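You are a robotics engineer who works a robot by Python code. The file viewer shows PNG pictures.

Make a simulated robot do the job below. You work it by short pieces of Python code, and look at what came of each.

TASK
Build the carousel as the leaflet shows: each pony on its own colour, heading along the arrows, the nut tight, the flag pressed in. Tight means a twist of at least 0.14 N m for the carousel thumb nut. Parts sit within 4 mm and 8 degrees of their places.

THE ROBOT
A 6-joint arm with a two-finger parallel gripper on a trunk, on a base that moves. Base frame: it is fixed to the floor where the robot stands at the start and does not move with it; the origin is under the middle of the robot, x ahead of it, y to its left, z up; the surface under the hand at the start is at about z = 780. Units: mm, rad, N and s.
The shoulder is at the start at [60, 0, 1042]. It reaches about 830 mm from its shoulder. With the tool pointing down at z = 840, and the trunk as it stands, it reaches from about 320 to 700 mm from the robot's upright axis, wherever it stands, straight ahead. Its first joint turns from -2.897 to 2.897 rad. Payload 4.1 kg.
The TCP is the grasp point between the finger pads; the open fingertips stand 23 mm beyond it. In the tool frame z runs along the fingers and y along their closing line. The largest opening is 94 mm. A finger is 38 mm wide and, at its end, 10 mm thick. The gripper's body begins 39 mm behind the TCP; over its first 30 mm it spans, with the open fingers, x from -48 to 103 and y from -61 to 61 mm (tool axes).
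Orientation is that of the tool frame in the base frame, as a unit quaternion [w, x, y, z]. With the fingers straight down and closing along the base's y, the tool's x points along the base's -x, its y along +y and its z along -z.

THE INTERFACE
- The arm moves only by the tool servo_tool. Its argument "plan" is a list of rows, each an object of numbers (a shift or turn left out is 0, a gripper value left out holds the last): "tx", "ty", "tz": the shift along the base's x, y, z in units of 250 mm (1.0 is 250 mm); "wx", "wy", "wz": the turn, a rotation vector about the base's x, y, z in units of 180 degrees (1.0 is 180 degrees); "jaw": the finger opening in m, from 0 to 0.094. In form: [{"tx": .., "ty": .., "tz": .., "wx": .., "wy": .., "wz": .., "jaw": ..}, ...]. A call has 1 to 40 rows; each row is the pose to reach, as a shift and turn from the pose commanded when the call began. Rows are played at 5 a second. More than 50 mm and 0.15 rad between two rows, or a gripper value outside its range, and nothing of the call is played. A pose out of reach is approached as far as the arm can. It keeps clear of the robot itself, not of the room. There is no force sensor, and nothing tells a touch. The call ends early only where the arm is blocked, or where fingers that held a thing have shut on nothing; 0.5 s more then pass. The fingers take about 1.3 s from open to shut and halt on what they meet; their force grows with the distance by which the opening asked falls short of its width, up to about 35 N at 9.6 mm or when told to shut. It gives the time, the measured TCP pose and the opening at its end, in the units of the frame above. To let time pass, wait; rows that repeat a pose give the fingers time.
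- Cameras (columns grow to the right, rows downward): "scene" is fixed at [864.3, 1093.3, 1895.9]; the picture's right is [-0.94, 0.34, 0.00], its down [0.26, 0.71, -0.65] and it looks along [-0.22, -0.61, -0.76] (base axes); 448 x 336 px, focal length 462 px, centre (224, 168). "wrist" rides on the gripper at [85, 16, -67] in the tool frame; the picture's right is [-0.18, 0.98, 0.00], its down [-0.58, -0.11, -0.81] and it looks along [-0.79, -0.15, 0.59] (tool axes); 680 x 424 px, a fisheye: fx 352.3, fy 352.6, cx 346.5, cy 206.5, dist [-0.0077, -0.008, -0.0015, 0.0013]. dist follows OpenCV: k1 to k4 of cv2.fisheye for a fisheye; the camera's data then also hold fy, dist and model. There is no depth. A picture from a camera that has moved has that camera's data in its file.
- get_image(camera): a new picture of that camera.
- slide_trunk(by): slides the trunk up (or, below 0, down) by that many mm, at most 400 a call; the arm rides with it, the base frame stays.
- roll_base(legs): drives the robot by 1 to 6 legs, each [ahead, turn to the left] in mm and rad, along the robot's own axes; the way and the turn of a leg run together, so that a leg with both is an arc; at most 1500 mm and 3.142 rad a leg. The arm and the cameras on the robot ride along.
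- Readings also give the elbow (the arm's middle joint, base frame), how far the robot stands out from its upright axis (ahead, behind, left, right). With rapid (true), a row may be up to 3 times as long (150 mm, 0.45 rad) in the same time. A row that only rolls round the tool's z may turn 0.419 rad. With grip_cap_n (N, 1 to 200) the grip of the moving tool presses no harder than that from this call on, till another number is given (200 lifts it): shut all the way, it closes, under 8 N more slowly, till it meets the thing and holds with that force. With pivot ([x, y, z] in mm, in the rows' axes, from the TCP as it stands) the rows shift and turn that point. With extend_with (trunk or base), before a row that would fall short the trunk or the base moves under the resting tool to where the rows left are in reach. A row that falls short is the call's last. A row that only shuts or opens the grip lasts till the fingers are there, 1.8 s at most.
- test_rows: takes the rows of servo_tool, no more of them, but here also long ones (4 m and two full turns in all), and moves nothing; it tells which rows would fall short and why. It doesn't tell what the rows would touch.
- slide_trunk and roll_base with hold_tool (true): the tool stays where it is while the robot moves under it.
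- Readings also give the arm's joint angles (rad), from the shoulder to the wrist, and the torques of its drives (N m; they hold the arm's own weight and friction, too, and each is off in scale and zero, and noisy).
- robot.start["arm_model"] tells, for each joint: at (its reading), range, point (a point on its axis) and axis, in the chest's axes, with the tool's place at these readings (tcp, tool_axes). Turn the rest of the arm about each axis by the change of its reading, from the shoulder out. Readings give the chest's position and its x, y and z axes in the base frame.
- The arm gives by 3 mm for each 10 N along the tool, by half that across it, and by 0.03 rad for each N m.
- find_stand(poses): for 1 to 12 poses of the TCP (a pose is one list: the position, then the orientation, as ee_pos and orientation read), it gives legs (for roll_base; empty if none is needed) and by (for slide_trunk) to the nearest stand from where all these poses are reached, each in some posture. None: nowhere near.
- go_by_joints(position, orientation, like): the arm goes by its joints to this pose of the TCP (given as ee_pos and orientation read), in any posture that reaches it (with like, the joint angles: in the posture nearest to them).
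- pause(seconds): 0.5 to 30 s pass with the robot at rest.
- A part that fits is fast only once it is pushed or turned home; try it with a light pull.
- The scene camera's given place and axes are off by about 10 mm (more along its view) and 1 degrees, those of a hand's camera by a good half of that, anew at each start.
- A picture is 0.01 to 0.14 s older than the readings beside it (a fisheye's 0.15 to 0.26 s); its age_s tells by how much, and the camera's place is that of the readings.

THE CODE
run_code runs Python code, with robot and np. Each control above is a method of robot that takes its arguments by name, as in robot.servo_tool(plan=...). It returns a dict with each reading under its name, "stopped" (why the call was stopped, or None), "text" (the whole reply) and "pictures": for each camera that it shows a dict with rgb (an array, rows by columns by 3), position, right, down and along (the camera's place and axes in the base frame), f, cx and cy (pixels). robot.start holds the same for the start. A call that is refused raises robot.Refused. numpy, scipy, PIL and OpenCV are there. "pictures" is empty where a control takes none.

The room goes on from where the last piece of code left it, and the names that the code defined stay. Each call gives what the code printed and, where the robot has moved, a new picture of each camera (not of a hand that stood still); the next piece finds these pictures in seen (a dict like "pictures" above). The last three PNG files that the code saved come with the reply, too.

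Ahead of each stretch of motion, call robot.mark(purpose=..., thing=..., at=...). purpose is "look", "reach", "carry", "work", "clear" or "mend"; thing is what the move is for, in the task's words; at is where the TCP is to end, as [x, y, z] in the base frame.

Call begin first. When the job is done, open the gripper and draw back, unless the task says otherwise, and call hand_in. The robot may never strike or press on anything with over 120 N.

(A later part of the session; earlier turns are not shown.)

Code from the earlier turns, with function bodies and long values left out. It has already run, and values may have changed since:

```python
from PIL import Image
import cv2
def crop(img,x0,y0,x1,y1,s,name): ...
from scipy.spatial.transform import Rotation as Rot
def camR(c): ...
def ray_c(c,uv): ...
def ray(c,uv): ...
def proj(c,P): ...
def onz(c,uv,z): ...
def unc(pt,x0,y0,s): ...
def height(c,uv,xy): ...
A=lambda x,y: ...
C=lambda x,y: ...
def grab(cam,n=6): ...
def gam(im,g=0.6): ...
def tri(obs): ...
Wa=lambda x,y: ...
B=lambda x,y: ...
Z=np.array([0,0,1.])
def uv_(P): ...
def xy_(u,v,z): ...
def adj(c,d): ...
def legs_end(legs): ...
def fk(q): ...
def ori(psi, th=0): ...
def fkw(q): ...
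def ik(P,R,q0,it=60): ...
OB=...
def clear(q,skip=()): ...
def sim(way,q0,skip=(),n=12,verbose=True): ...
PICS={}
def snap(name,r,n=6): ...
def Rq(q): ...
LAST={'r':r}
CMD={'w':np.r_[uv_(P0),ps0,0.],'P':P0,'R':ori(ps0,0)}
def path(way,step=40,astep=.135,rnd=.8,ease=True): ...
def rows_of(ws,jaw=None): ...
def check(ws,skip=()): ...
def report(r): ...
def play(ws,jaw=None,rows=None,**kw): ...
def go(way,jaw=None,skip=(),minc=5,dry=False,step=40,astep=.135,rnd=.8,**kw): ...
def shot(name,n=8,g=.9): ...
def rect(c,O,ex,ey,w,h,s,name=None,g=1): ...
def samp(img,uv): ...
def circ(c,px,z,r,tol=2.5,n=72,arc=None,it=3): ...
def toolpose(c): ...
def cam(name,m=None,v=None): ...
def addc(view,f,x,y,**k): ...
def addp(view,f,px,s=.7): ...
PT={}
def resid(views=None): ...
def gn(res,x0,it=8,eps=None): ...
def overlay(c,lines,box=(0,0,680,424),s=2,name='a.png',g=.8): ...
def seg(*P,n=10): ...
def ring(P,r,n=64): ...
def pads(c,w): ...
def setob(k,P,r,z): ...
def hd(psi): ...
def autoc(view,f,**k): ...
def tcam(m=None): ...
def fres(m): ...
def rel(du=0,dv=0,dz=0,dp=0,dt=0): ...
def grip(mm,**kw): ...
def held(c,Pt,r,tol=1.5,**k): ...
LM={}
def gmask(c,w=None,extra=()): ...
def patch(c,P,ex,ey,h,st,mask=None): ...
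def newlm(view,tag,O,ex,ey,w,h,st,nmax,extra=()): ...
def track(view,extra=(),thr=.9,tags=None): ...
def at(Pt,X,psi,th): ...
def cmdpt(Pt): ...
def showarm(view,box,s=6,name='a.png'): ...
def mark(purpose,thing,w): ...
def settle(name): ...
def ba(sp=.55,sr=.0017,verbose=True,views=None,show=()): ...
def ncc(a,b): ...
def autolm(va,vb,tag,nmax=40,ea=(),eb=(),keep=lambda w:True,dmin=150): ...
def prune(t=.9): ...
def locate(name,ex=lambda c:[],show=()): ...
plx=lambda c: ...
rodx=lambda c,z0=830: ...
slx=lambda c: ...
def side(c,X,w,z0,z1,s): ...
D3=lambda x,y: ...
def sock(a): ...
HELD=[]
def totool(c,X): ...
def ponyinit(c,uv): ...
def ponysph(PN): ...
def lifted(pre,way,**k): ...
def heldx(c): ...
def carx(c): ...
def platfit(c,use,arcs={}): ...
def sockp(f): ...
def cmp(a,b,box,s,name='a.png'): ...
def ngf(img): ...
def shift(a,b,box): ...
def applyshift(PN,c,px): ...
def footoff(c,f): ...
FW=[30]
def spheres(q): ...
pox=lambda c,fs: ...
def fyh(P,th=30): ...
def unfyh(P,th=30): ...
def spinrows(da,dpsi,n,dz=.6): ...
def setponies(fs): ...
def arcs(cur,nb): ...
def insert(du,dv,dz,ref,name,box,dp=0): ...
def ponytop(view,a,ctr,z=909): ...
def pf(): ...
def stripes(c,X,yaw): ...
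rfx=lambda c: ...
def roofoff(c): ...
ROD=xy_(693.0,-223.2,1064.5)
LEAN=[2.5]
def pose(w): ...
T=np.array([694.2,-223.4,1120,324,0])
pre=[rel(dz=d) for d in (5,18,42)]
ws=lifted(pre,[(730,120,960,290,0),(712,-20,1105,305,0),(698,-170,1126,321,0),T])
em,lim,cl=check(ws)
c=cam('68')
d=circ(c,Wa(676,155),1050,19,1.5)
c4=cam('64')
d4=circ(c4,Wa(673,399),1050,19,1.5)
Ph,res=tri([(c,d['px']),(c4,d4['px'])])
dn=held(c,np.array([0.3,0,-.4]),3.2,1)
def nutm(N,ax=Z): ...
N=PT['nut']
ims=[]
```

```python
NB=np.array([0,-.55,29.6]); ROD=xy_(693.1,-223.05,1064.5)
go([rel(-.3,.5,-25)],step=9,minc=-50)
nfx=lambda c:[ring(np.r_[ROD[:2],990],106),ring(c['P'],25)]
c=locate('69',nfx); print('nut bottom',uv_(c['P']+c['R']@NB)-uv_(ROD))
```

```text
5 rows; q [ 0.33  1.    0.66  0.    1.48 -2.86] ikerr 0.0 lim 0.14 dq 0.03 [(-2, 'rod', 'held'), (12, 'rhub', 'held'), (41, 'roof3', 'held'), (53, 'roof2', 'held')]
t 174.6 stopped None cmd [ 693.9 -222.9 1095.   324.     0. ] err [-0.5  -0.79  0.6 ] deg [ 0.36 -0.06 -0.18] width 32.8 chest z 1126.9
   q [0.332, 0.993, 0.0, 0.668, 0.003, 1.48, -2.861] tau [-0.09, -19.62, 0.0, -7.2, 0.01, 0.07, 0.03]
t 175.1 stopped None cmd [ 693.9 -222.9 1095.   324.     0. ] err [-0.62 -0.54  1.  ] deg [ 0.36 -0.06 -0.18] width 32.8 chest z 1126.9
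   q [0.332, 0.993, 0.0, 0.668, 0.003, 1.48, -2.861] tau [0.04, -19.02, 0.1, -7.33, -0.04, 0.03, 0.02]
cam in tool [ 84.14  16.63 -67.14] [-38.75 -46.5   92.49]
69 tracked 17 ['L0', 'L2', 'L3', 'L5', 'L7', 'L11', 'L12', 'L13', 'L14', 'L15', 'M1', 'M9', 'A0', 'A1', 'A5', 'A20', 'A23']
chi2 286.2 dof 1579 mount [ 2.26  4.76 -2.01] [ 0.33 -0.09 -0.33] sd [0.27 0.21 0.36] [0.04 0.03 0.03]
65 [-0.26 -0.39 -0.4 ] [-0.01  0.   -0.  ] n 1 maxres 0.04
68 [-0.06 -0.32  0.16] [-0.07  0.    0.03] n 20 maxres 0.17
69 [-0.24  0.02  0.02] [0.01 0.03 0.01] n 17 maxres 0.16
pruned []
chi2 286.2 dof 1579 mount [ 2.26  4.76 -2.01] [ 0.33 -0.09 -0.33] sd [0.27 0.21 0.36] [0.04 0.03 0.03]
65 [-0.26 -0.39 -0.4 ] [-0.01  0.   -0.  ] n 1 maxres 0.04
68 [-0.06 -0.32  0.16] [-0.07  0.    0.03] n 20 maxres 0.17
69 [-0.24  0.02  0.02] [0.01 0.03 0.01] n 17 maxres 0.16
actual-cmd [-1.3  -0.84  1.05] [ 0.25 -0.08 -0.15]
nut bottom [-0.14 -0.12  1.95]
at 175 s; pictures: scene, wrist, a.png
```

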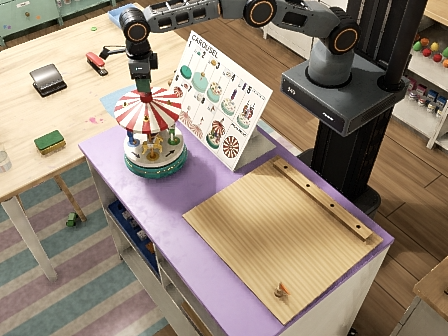

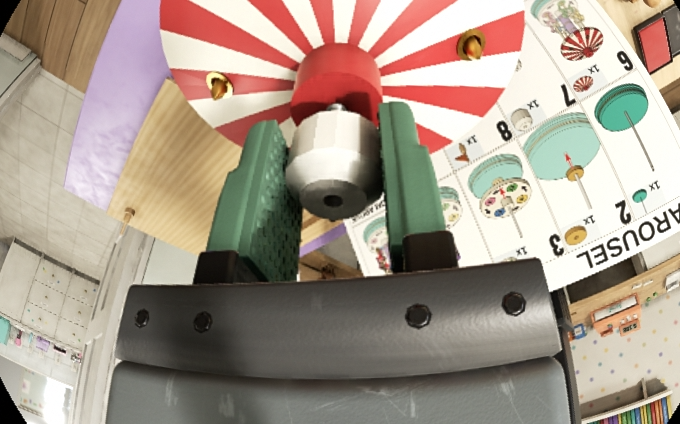

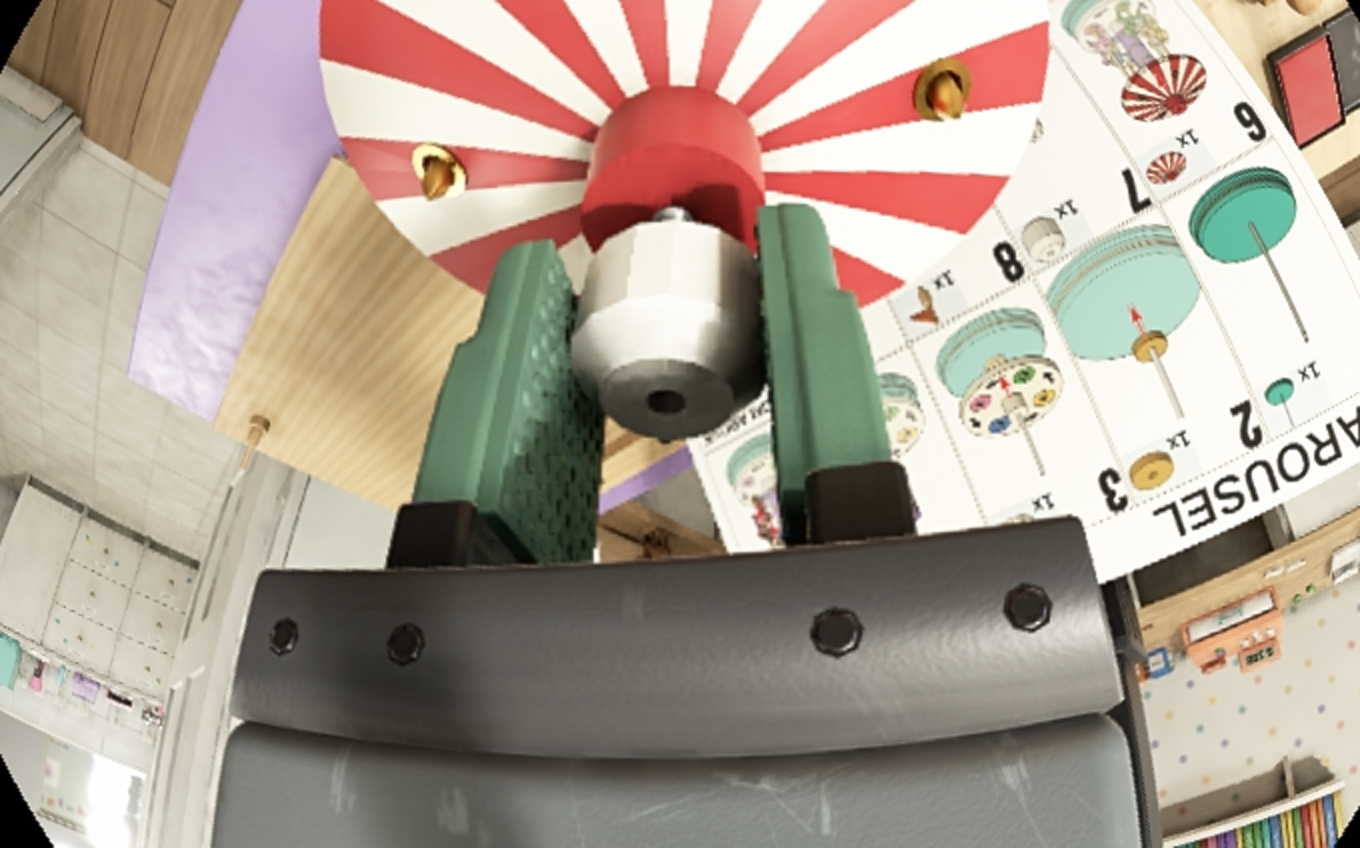

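```python
def tau(): return np.array(LAST['r']['joint torques'])
play([rel(dz=-2),rel(dz=-4.5)])
while tau()[1]<-17.8 and CMD['w'][2]>1080:
    play([rel(dz=-2)])
c=locate('70',nfx); print('nut bottom',uv_(c['P']+c['R']@NB)-uv_(ROD)); dn=held(c,np.array([0.3,0,-.4]),3.2,1)
```

```text
t 175.8 stopped None cmd [ 693.9 -222.9 1090.5  324.     0. ] err [-0.75  0.89  3.9 ] deg [ 0.04 -0.41 -0.18] width 32.8 chest z 1127.0
   q [0.33, 0.988, 0.0, 0.688, 0.003, 1.461, -2.861] tau [-0.25, -17.08, 0.29, -5.43, -0.21, 0.65, 0.05]
t 176.3 stopped None cmd [ 693.9 -222.9 1090.5  324.     0. ] err [-0.59  1.04  3.9 ] deg [ 0.04 -0.41 -0.18] width 32.8 chest z 1126.9
   q [0.33, 0.988, 0.0, 0.688, 0.003, 1.461, -2.861] tau [0.45, -16.95, 0.38, -5.83, -0.16, 0.62, 0.01]
cam in tool [ 85.12  17.82 -64.43] [-38.89 -46.88  92.34]
70 tracked 17 ['L0', 'L2', 'L3', 'L5', 'L7', 'L11', 'L12', 'L13', 'L14', 'L15', 'M1', 'M9', 'A0', 'A1', 'A5', 'A20', 'A23']
chi2 287.6 dof 1613 mount [ 2.28  4.76 -2.03] [ 0.33 -0.09 -0.34] sd [0.26 0.21 0.35] [0.04 0.03 0.03]
68 [-0.07 -0.32  0.18] [-0.07  0.    0.03] n 20 maxres 0.17
69 [-0.25  0.02  0.04] [0.   0.03 0.01] n 17 maxres 0.16
70 [ 0.07  0.01 -0.15] [ 0.05 -0.01  0.02] n 17 maxres 0.09
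pruned []
chi2 287.6 dof 1613 mount [ 2.28  4.76 -2.03] [ 0.33 -0.09 -0.34] sd [0.26 0.21 0.35] [0.04 0.03 0.03]
68 [-0.07 -0.32  0.18] [-0.07  0.    0.03] n 20 maxres 0.17
69 [-0.25  0.02  0.04] [0.   0.03 0.01] n 17 maxres 0.16
70 [ 0.07  0.01 -0.15] [ 0.05 -0.01  0.02] n 17 maxres 0.09
actual-cmd [-0.95  0.06  2.56] [ 0.13 -0.4  -0.15]
nut bottom [ 0.38  0.72 -1.04]
held [ 0.1  -0.58 -0.4 ] r 3.16 frac 0.88 [332.71 200.63]
at 176 s; pictures: scene, wrist, a.png
```

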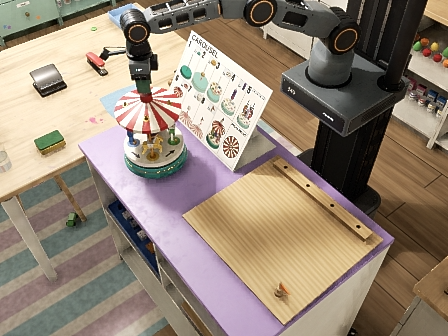

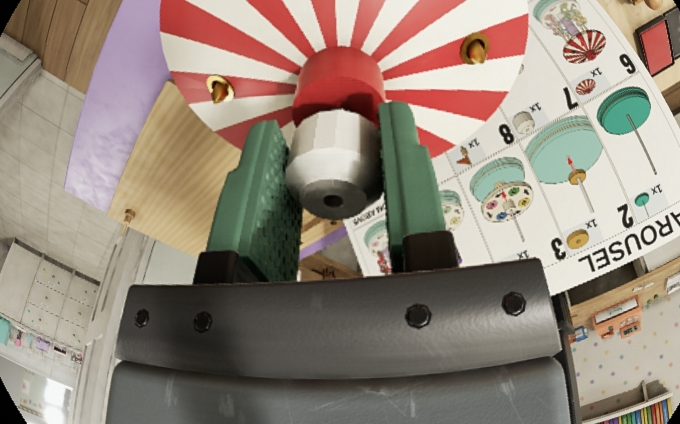

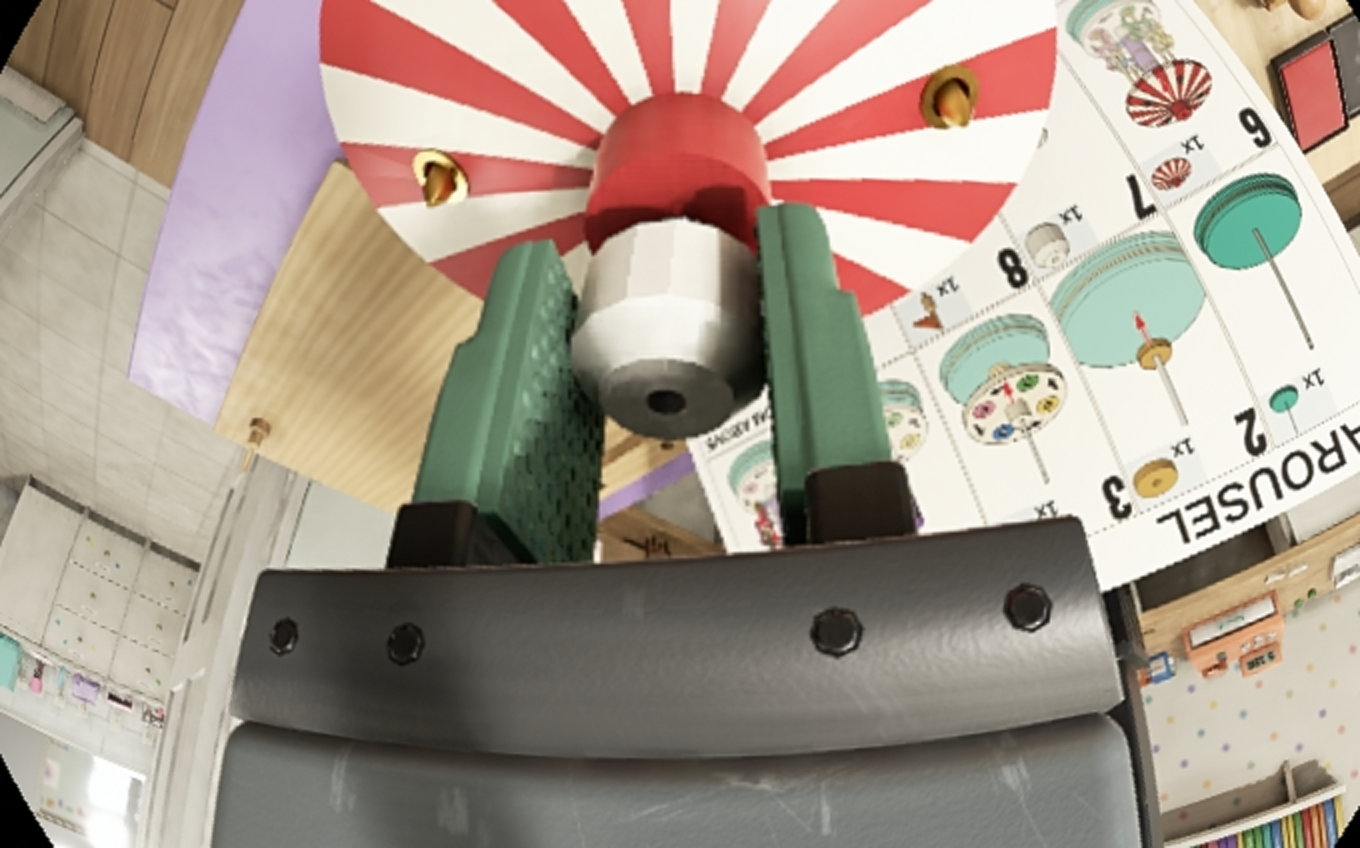

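```python
ims=[]
for n in ['66','67','68','70']:
    im=PICS[n]['img'][95:230,275:395].astype(float); lo,hi=np.percentile(im,[3,99.7]); im=np.clip((im-lo)/(hi-lo),0,1)**(2.5 if n in('68','70') else 1.3)*255
    ims.append(cv2.resize(im.astype(np.uint8),None,fx=5,fy=5,interpolation=cv2.INTER_CUBIC))
Image.fromarray(np.vstack([np.hstack(ims[:2]),np.hstack(ims[2:])])).save('a.png')
print(shift('66','67',(315,190,350,212)),shift('66','67',(305,104,365,128)),shift('68','70',(305,114,365,160)))
print(tcam()['position'])
```

```text
(array([3.03, 0.25]), np.float32(0.96407306)) (array([ 2.63, -0.11]), np.float32(0.883162)) (array([ 0.03, -0.03]), np.float32(0.97240114))
[ 86.88  20.46 -68.93]
at 176 s; pictures: a.png
```

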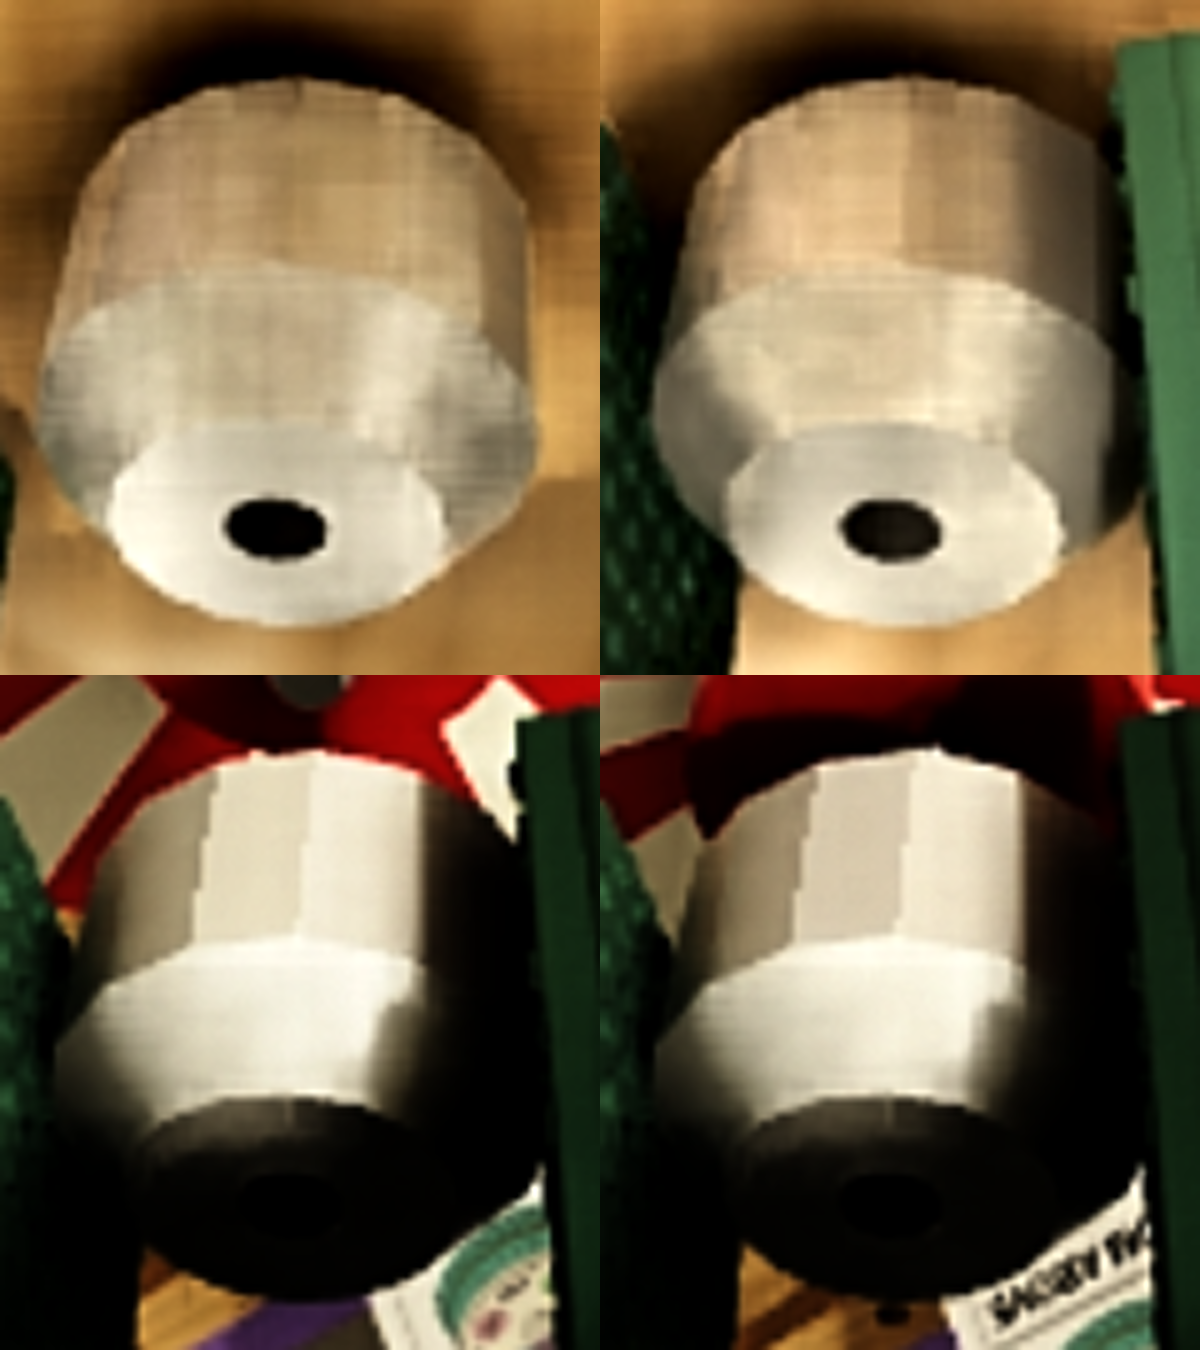

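```python
NB=np.array([.05,.62,29.6]); NT=[1.0]
def pose(w):
    k=NT[0]; R=ori(w[3],w[4])@Rot.from_rotvec([np.radians(2.3)*k,0,0]).as_matrix()
    if k==0: return xy_(*w[:3]),R
    nb=NB*[k,k,1]
    return xy_(*w[:3])-29.6*Z-R@nb,R
w0=CMD['w'].copy(); w1=np.array([694.25,-222.45,1090.5,324,0])
rows=[]
for k in (.35,.75,1.):
    NT[0]=k; rows+=rows_of([w0+(w1-w0)*k])
play([w1],rows=rows)
while tau()[1]<-17.8 and CMD['w'][2]>1080:
    play([rel(dz=-2)])
c=locate('71',nfx); print('nut bottom',uv_(c['P']+c['R']@NB)-uv_(ROD)); dn=held(c,np.array([0.3,0,-.4]),3.2,1)
```

```text
t 177.1 stopped None cmd [ 694.25 -222.45 1090.5   324.      0.  ] err [-1.33  0.66 -0.  ] deg [-0.3  -0.12 -0.07] width 32.8 chest z 1126.9
   q [0.34, 0.974, 0.0, 0.717, 0.037, 1.435, -2.875] tau [0.4, -18.61, 0.11, -6.79, 0.15, 0.58, -0.03]
t 177.6 stopped None cmd [ 694.25 -222.45 1088.5   324.      0.  ] err [-0.68  0.11  1.4 ] deg [-0.3  -0.12 -0.07] width 32.8 chest z 1126.9
   q [0.34, 0.976, 0.0, 0.719, 0.037, 1.433, -2.875] tau [-0.45, -18.4, 0.46, -6.58, 0.08, 0.61, 0.0]
t 178.1 stopped None cmd [ 694.25 -222.45 1086.5   324.      0.  ] err [ 0.2  -0.41  1.2 ] deg [-0.2  -0.17 -0.07] width 32.8 chest z 1126.9
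   q [0.34, 0.976, 0.0, 0.723, 0.038, 1.428, -2.876] tau [-0.45, -18.02, 0.18, -6.34, -0.04, 0.64, 0.05]
t 178.4 stopped None cmd [ 694.25 -222.45 1084.5   324.      0.  ] err [ 0.2  -0.41  3.2 ] deg [-0.2  -0.17 -0.07] width 32.7 chest z 1127.0
   q [0.34, 0.979, 0.0, 0.721, 0.038, 1.428, -2.875] tau [-0.17, -15.8, -0.18, -5.31, 0.11, 0.77, 0.05]
t 178.9 stopped None cmd [ 694.25 -222.45 1084.5   324.      0.  ] err [ 0.2  -0.41  3.2 ] deg [-0.2  -0.17 -0.07] width 32.6 chest z 1126.9
   q [0.34, 0.979, 0.0, 0.721, 0.038, 1.428, -2.875] tau [-0.27, -16.22, 0.32, -5.38, 0.06, 0.73, 0.02]
cam in tool [ 84.45  17.98 -66.08] [-38.76 -46.87  92.4 ]
71 tracked 17 ['L0', 'L3', 'L5', 'L7', 'L11', 'L12', 'L13', 'L14', 'L15', 'M1', 'M9', 'A0', 'A1', 'A5', 'A20', 'A23', 'A25']
chi2 291.3 dof 1647 mount [ 2.21  4.75 -1.93] [ 0.33 -0.09 -0.34] sd [0.26 0.21 0.34] [0.04 0.03 0.03]
69 [-0.2  -0.03  0.03] [0.   0.02 0.02] n 17 maxres 0.15
70 [ 0.11 -0.05 -0.16] [ 0.04 -0.02  0.03] n 17 maxres 0.09
71 [-0.22  0.45  0.02] [ 0.04  0.04 -0.06] n 17 maxres 0.22
pruned []
chi2 291.3 dof 1647 mount [ 2.21  4.75 -1.93] [ 0.33 -0.09 -0.34] sd [0.26 0.21 0.34] [0.04 0.03 0.03]
69 [-0.2  -0.03  0.03] [0.   0.02 0.02] n 17 maxres 0.15
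70 [ 0.11 -0.05 -0.16] [ 0.04 -0.02  0.03] n 17 maxres 0.09
71 [-0.22  0.45  0.02] [ 0.04  0.04 -0.06] n 17 maxres 0.22
actual-cmd [-1.09 -1.23  2.77] [-0.11 -0.16 -0.15]
nut bottom [ 0.51 -0.26 -6.83]
held [ 0.18 -0.43 -0.38] r 3.16 frac 0.97 [333.08 200.5 ]
at 179 s; pictures: scene, wrist, a.png
```

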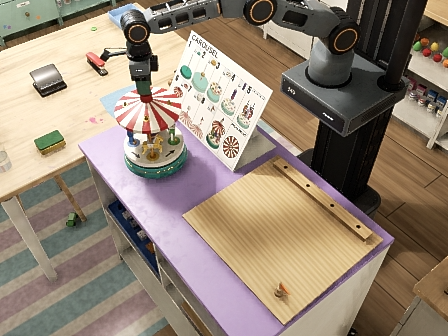

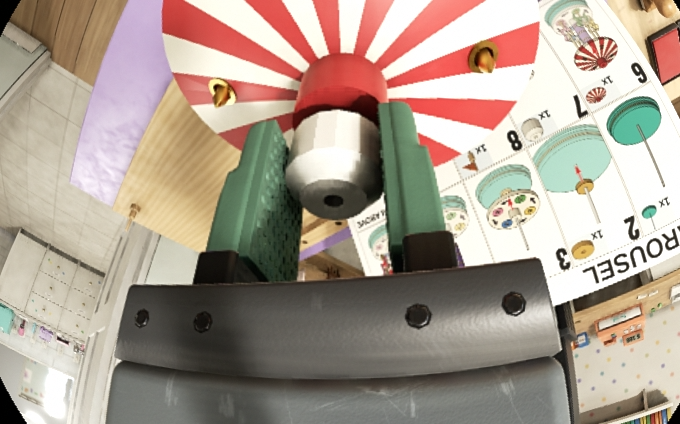

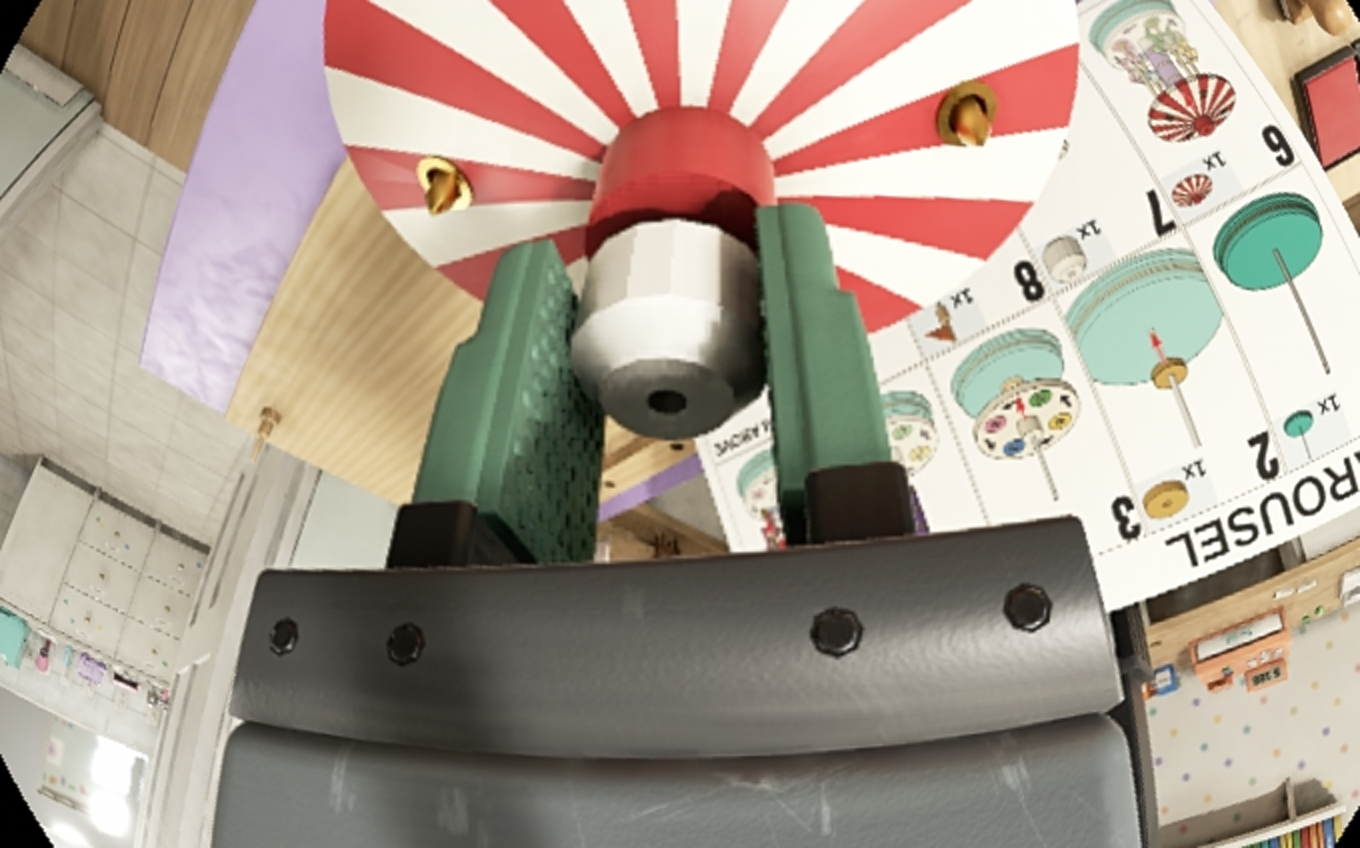

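```python
NB=np.array([-.8,.55,29.6])
mark('work','carousel thumb nut',(694,-222,1082))
def turn(dpsi,pitch,ctr=None,step=8.3,dz=0,**kw):
    n=1
    while True:
        v=np.array([min(1,(i+1)/2.,(n-i)/2.) for i in range(n)])
        if v.sum()*step>=abs(dpsi): break
        n+=1
    s=np.cumsum(v)/v.sum(); w0=CMD['w'].copy()
    if ctr is not None: w0[:2]=ctr
    ws=[w0+np.array([0,0,pitch*dpsi/360+dz,dpsi,0])*t for t in s]
    rows=rows_of(ws); t=robot.test_rows(plan=rows)['text']; assert 'every row is in reach' in t,t
    return play(ws,rows=rows,**kw)
turn(-110,2.5,ctr=(694.0,-222.05),grip_cap_n=15)
c=locate('72',nfx); print('nut bottom',uv_(c['P']+c['R']@NB)-uv_(ROD)); dn=held(c,np.array([0.3,0,-.4]),3.2,1)
```

```text
t 182.2 stopped None cmd [ 694.   -222.05 1083.74  214.      0.  ] err [0.66 1.05 4.17] deg [-0.1  -0.24  0.15] width 33.2 chest z 1126.9
   q [0.321, 0.946, 0.0, 0.78, -0.024, 1.379, -0.932] tau [-0.28, -16.3, 0.2, -4.33, 0.27, 1.2, 0.04]
t 182.7 stopped None cmd [ 694.   -222.05 1083.74  214.      0.  ] err [0.63 0.96 4.17] deg [-0.08 -0.35 -0.01] width 33.2 chest z 1126.9
   q [0.323, 0.944, 0.0, 0.782, -0.024, 1.377, -0.932] tau [-0.36, -15.9, 0.14, -4.28, 0.06, 1.16, 0.05]
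cam in tool [ 86.63  13.97 -66.17] [-38.9  -46.69  92.39]
72 tracked 3 ['A4', 'A9', 'A22']
chi2 313.2 dof 1653 mount [ 2.21  4.74 -1.91] [ 0.33 -0.09 -0.33] sd [0.26 0.2  0.34] [0.03 0.03 0.03]
70 [ 0.12 -0.04 -0.16] [ 0.04 -0.02  0.03] n 17 maxres 0.09
71 [-0.21  0.45  0.01] [ 0.04  0.04 -0.06] n 17 maxres 0.22
72 [0.   0.08 0.  ] [ 0.04 -0.01  0.02] n 3 maxres 1.31
pruned [('72', 'A22')]
chi2 292.3 dof 1651 mount [ 2.21  4.72 -1.91] [ 0.33 -0.09 -0.33] sd [0.26 0.2  0.34] [0.03 0.03 0.03]
70 [ 0.12 -0.04 -0.16] [ 0.04 -0.02  0.03] n 17 maxres 0.09
71 [-0.21  0.46  0.01] [ 0.04  0.04 -0.06] n 17 maxres 0.22
72 [0.01 0.07 0.  ] [ 0.04 -0.    0.06] n 2 maxres 0.10
actual-cmd [-0.75 -0.14  3.83] [-0.   -0.34  0.09]
nut bottom [ 1.35  0.78 -6.53]
held [-0.02 -0.53 -0.38] r 3.18 frac 0.82 [332.94 200.92]
at 183 s; pictures: scene, wrist, a.png
```

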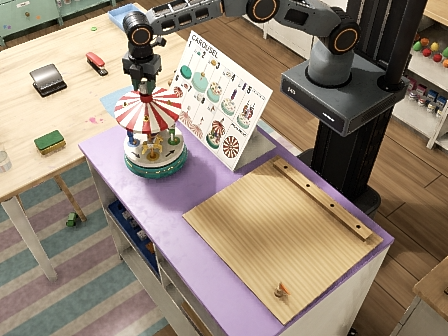

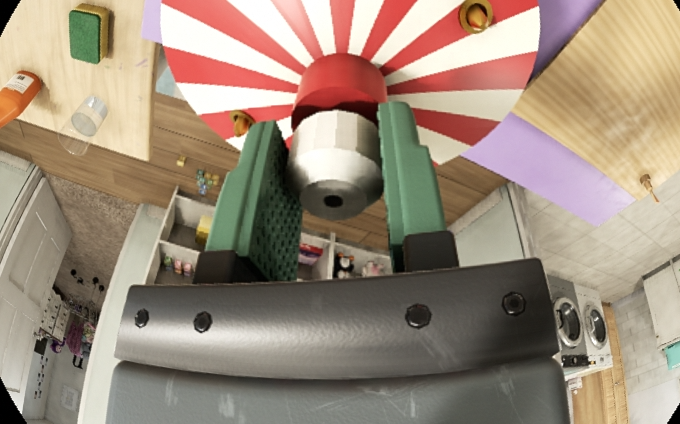

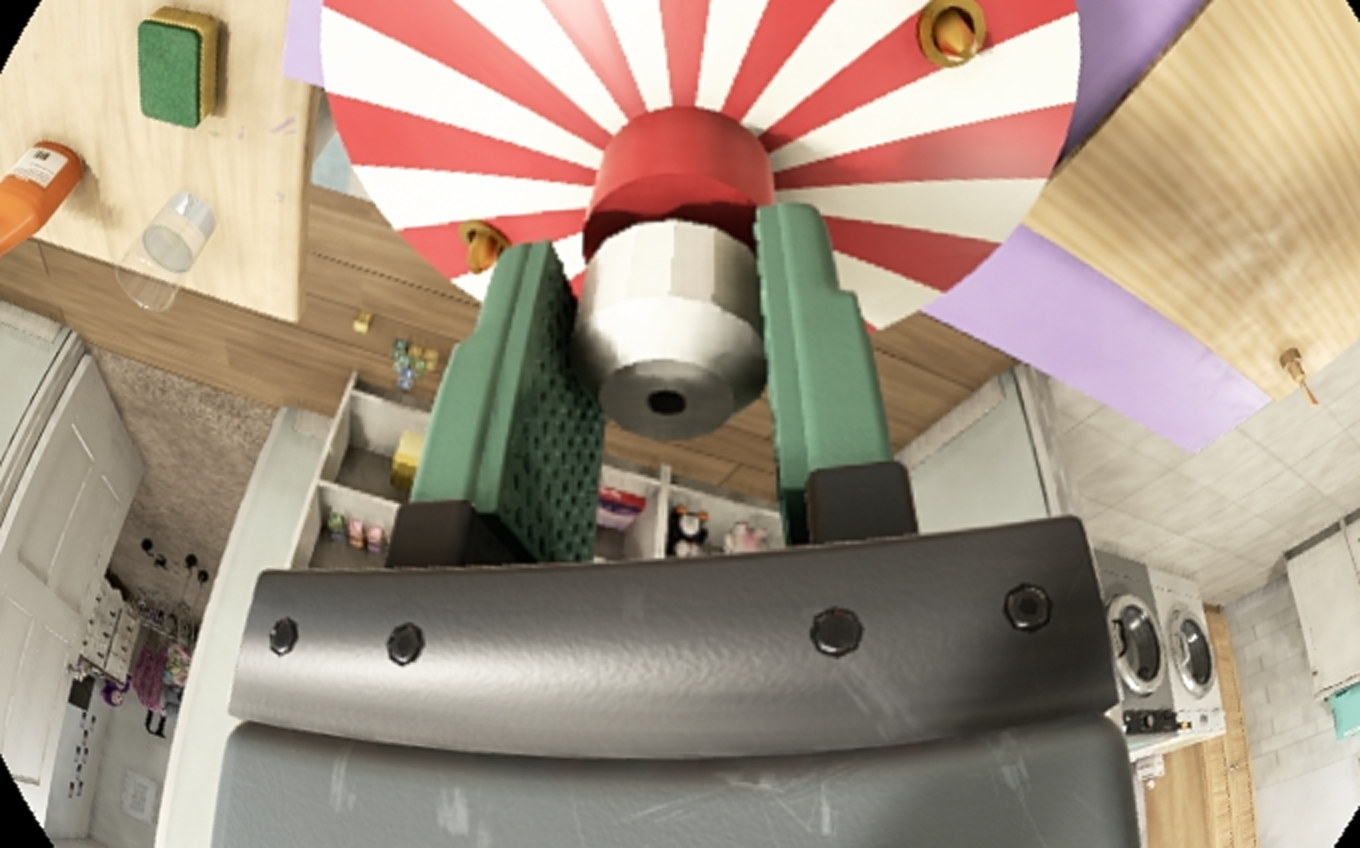

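```python
print(shift('71','72',(300,45,380,70)))
NB=np.array([-.3,.55,29.6])
turn(-110,0,ctr=(694.6,-222.5))
c=locate('73',nfx); print('nut bottom',uv_(c['P']+c['R']@NB)-uv_(ROD)); dn=held(c,np.array([0.3,0,-.4]),3.2,1)
```

```text
(array([-5.94,  0.44]), np.float32(0.36077628))
t 186.2 stopped None cmd [ 694.6  -222.5  1083.74  104.      0.  ] err [-1.    1.07  2.17] deg [ 0.08 -0.34 -0.06] width 33.2 chest z 1126.9
   q [0.323, 1.044, 0.0, 0.604, -0.019, 1.524, 0.984] tau [-0.17, -16.6, 0.14, -6.26, -0.29, 0.42, 0.08]
t 186.7 stopped None cmd [ 694.6  -222.5  1083.74  104.      0.  ] err [-0.97  1.16  2.17] deg [ 0.08 -0.34 -0.06] width 33.2 chest z 1126.9
   q [0.323, 1.044, 0.0, 0.604, -0.019, 1.524, 0.984] tau [0.16, -17.01, 0.24, -5.81, -0.06, 0.19, 0.04]
cam in tool [ 82.39  14.87 -66.85] [-38.77 -46.72  92.17]
73 tracked 15 ['L0', 'L2', 'L3', 'L5', 'L11', 'L13', 'L15', 'M1', 'G4', 'A0', 'A1', 'A5', 'A9', 'A20', 'A23']
chi2 297.4 dof 1681 mount [ 2.13  4.65 -1.85] [ 0.33 -0.08 -0.33] sd [0.24 0.18 0.33] [0.03 0.03 0.03]
71 [-0.17  0.45 -0.03] [ 0.05  0.03 -0.06] n 17 maxres 0.22
72 [ 0.    0.06 -0.01] [0.04 0.01 0.06] n 2 maxres 0.09
73 [-0.09 -0.27  0.8 ] [-0.07 -0.03  0.07] n 15 maxres 0.12
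pruned []
chi2 297.4 dof 1681 mount [ 2.13  4.65 -1.85] [ 0.33 -0.08 -0.33] sd [0.24 0.18 0.33] [0.03 0.03 0.03]
71 [-0.17  0.45 -0.03] [ 0.05  0.03 -0.06] n 17 maxres 0.22
72 [ 0.    0.06 -0.01] [0.04 0.01 0.06] n 2 maxres 0.09
73 [-0.09 -0.27  0.8 ] [-0.07 -0.03  0.07] n 15 maxres 0.12
actual-cmd [-0.59  0.17  2.94] [ 0.02 -0.3   0.12]
nut bottom [ 0.51  0.29 -7.43]
held [-0.12 -0.5  -0.38] r 3.17 frac 0.78 [333.21 201.08]
at 187 s; pictures: scene, wrist, a.png
```

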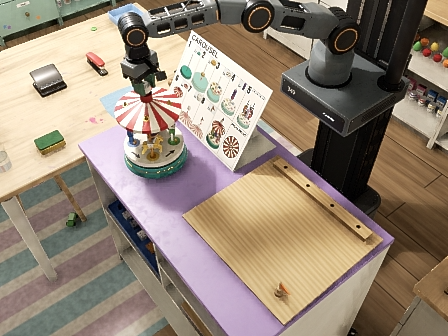

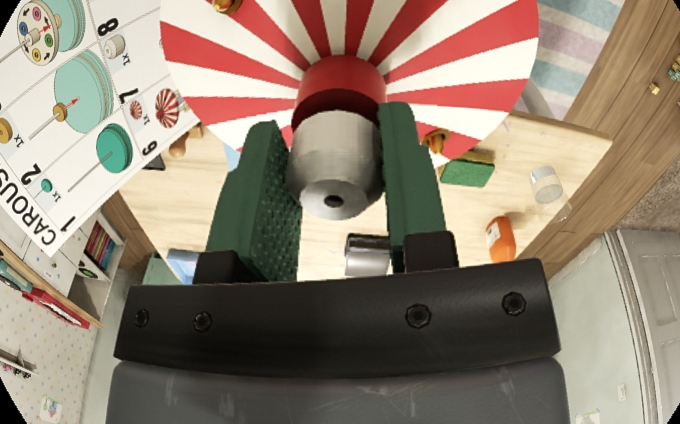

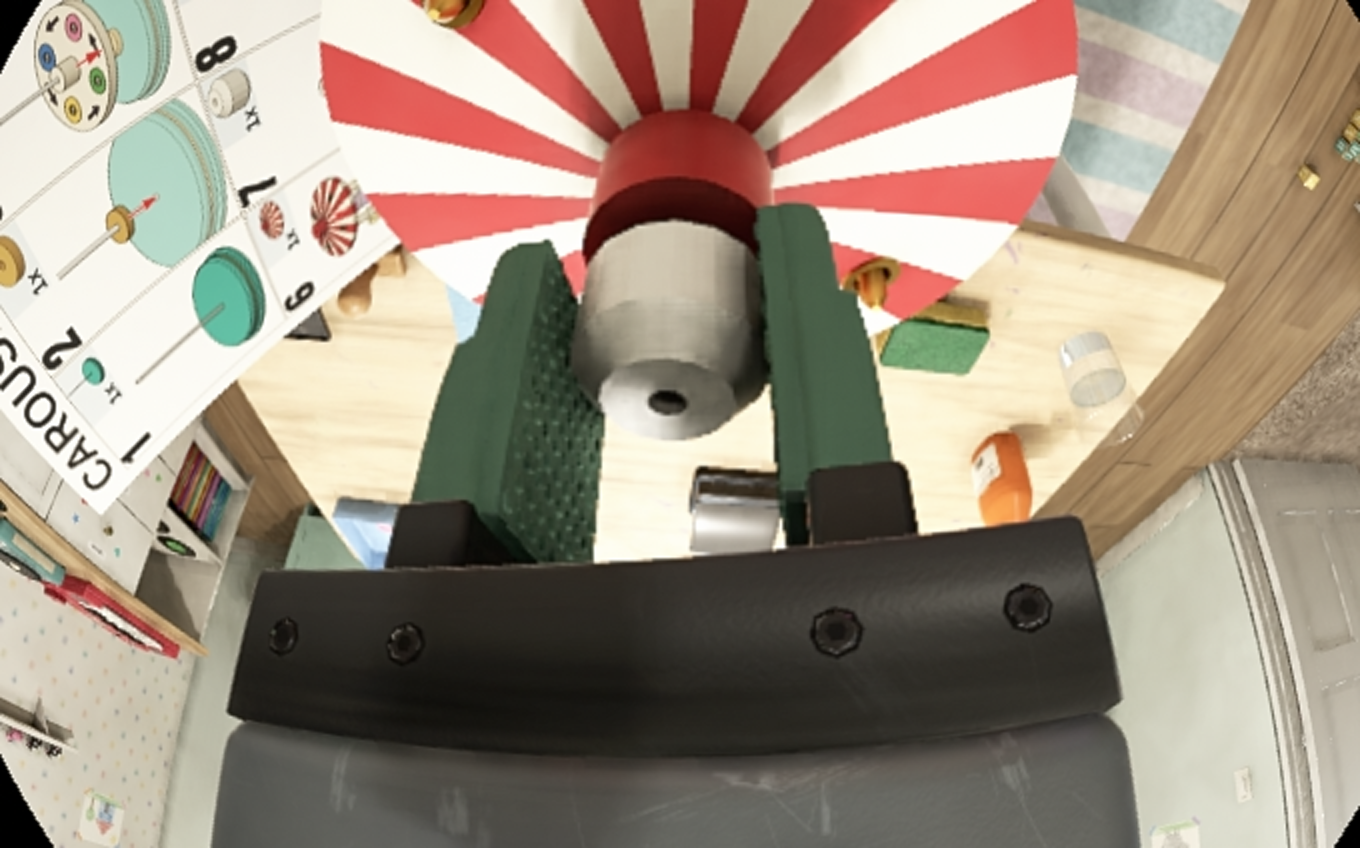

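```python
turn(-106,2.5)
c=locate('74',nfx); print('nut bottom',uv_(c['P']+c['R']@NB)-uv_(ROD)); dn=held(c,np.array([0.3,0,-.4]),3.2,1)
print(LAST['r']['text'])
ims=[cv2.resize(np.clip(PICS[n]['img'][40:135,285:395],0,255).astype(np.uint8),None,fx=3,fy=6,interpolation=cv2.INTER_CUBIC) for n in ['71','72','73','74']]
Image.fromarray(np.hstack(ims)).save('b.png')
```

```text
t 189.8 stopped None cmd [ 694.6 -222.5 1083.    -2.     0. ] err [-0.75 -0.59  2.9 ] deg [-0.34 -0.06 -0.12] width 33.2 chest z 1126.9
   q [0.34, 1.014, 0.0, 0.66, 0.033, 1.477, 2.813] tau [0.33, -17.22, 0.12, -5.38, 0.17, 0.04, 0.09]
t 190.3 stopped None cmd [ 694.6 -222.5 1083.    -2.     0. ] err [-0.75 -0.59  2.9 ] deg [-0.36 -0.17 -0.12] width 33.2 chest z 1126.9
   q [0.34, 1.012, 0.0, 0.661, 0.035, 1.477, 2.813] tau [-0.07, -16.62, 0.2, -5.74, -0.01, 0.13, 0.04]
cam in tool [ 84.37  15.1  -65.98] [-38.89 -46.8   92.13]
74 tracked 7 ['L3', 'L5', 'L13', 'T5', 'A0', 'A5', 'B15']
chi2 307.5 dof 1695 mount [ 2.09  4.64 -1.88] [ 0.33 -0.08 -0.33] sd [0.24 0.18 0.33] [0.03 0.03 0.03]
72 [ 0.01  0.06 -0.  ] [0.04 0.01 0.05] n 2 maxres 0.09
73 [-0.1  -0.26  0.76] [-0.06 -0.03  0.06] n 15 maxres 0.12
74 [-0.02 -0.26  0.57] [-0.01 -0.03 -0.01] n 7 maxres 0.42
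pruned []
chi2 307.5 dof 1695 mount [ 2.09  4.64 -1.88] [ 0.33 -0.08 -0.33] sd [0.24 0.18 0.33] [0.03 0.03 0.03]
72 [ 0.01  0.06 -0.  ] [0.04 0.01 0.05] n 2 maxres 0.09
73 [-0.1  -0.26  0.76] [-0.06 -0.03  0.06] n 15 maxres 0.12
74 [-0.02 -0.26  0.57] [-0.01 -0.03 -0.01] n 7 maxres 0.42
actual-cmd [-0.63 -1.24  3.06] [-0.34 -0.16 -0.01]
nut bottom [ 0.68 -0.22 -8.05]
held [-0.16 -0.6  -0.38] r 3.18 frac 0.76 [332.94 201.09]
clock: 190.3
ee_pos: [729.0, 20.8, 1085.9]
orientation: [-0.017, 0.988, 0.151, -0.001]
width: 33.2
joint angles: [0.34, 1.012, 0.0, 0.661, 0.035, 1.477, 2.813]
joint torques: [-0.07, -16.62, 0.2, -5.74, -0.01, 0.13, 0.04]
elbow: [392.9, 22.9, 1263.1]
trunk travel left (down, up): [-557.0, 33.0]
robot x, y, heading: [50.3, 9.7, 0.32]
stands out: [763.0, 255.0, 296.0, 268.0]
chest position: [50.8, 7.9, 1126.9]
chest axes: [[0.9488, 0.3158, 0.0002], [-0.3158, 0.9488, 0.0], [-0.0002, 0.0, 1.0]]
at 190 s; pictures: scene, wrist, a.png, b.png
```

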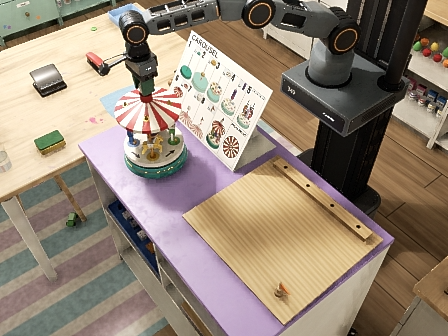

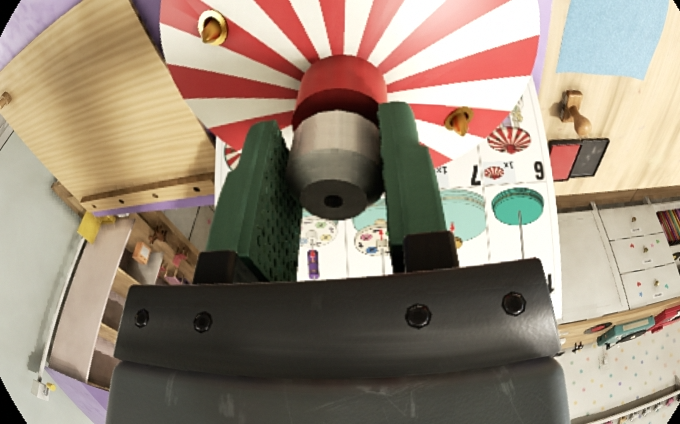

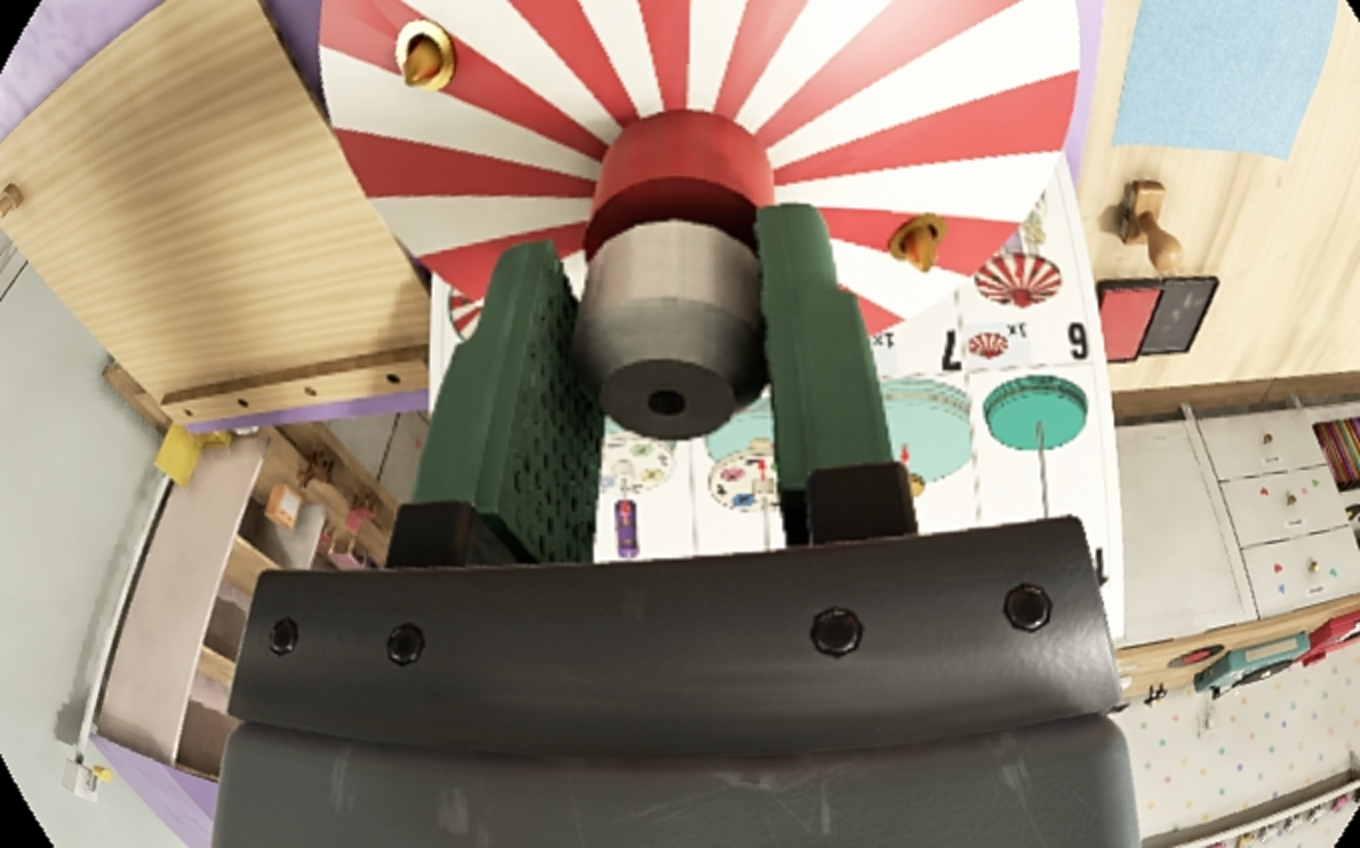

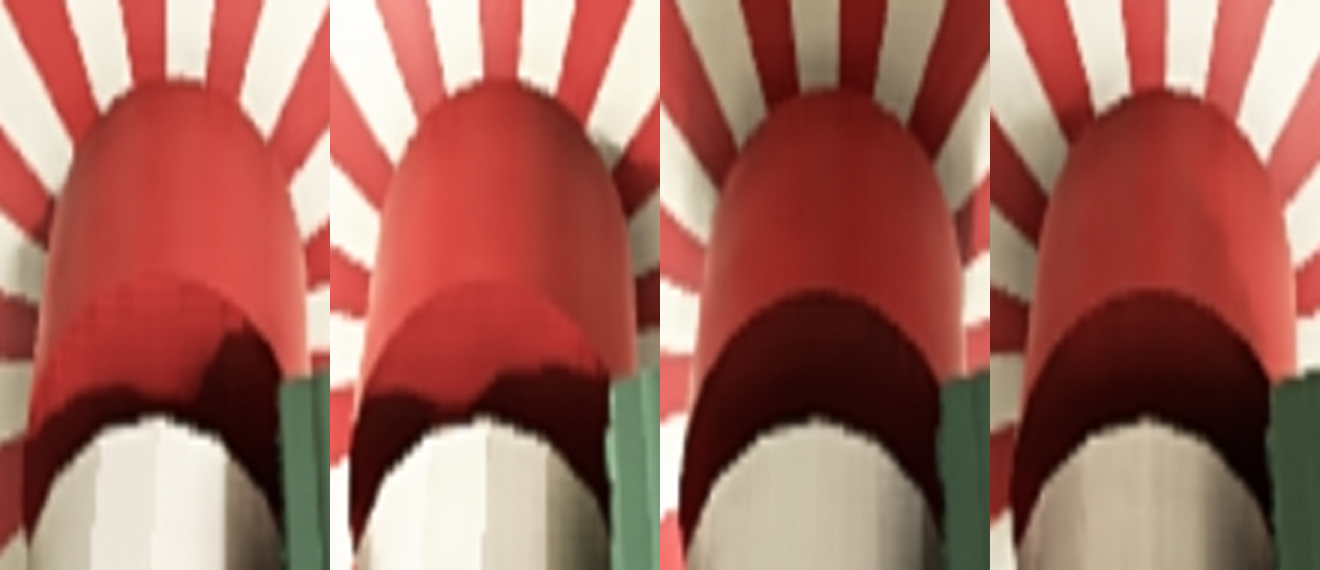

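```python
CTR=(694.75,-222.4)
def rollws(w0,dpsi,dz,step):
    n=1
    while True:
        v=np.array([min(1,(i+1)/3.,(n-i)/3.) for i in range(n)])
        if v.sum()*step>=abs(dpsi): break
        n+=1
    return [w0+np.array([0,0,dz,dpsi,0])*t for t in np.cumsum(v)/v.sum()]
def rewind(psi=328.5,dz=0):
    w0=CMD['w'].copy(); w0[:2]=CTR
    ws=rollws(w0,psi-w0[3],dz,23.5)
    return play(ws,rows=[{'jaw':.044}]+rows_of(ws,44))
NT[0]=0
rewind()
grip(0,grip_cap_n=8)
c=shot('75'); c=cam('75'); track('75',nfx(c),thr=.92); ba(); c=cam('75'); print('tcp',uv_(c['P']))
dn=held(c,np.array([0,0,-2]),3.2,1.2)
```

```text
t 194.7 stopped None cmd [ 694.75 -222.4  1083.    328.5     0.  ] err [-0.7   1.13  2.1 ] deg [-0.05  0.15  0.29] width 43.8 chest z 1126.9
   q [0.328, 1.0, 0.0, 0.691, -0.002, 1.452, -2.943] tau [0.06, -19.53, 0.08, -7.11, -0.07, -0.07, 0.01]
t 195.8 stopped None cmd [ 694.75 -222.4  1083.    328.5     0.  ] err [-1.47  0.45  0.7 ] deg [-0.16  0.2  -0.17] width 33.4 chest z 1126.9
   q [0.328, 1.0, 0.0, 0.691, -0.002, 1.452, -2.937] tau [-0.76, -19.22, 0.44, -7.12, 0.16, -0.03, -0.01]
cam in tool [ 85.09  16.78 -66.76] [-38.73 -46.76  92.17]
75 tracked 13 ['L0', 'L3', 'L5', 'L7', 'L11', 'L12', 'L13', 'L15', 'A0', 'A1', 'A5', 'A20', 'A23']
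chi2 309.3 dof 1721 mount [ 2.11  4.64 -1.89] [ 0.33 -0.08 -0.33] sd [0.23 0.18 0.32] [0.03 0.03 0.03]
73 [-0.09 -0.27  0.77] [-0.07 -0.03  0.06] n 15 maxres 0.11
74 [-0.03 -0.27  0.59] [-0.02 -0.03 -0.01] n 7 maxres 0.43
75 [ 0.22  0.14 -0.12] [ 0.06 -0.02  0.02] n 13 maxres 0.13
tcp [ 693.4  -222.43 1083.51]
held [-0.97  0.52 -2.  ] r 3.25 frac 0.78 [336.79 206.27]
at 196 s; pictures: scene, wrist, a.png
```

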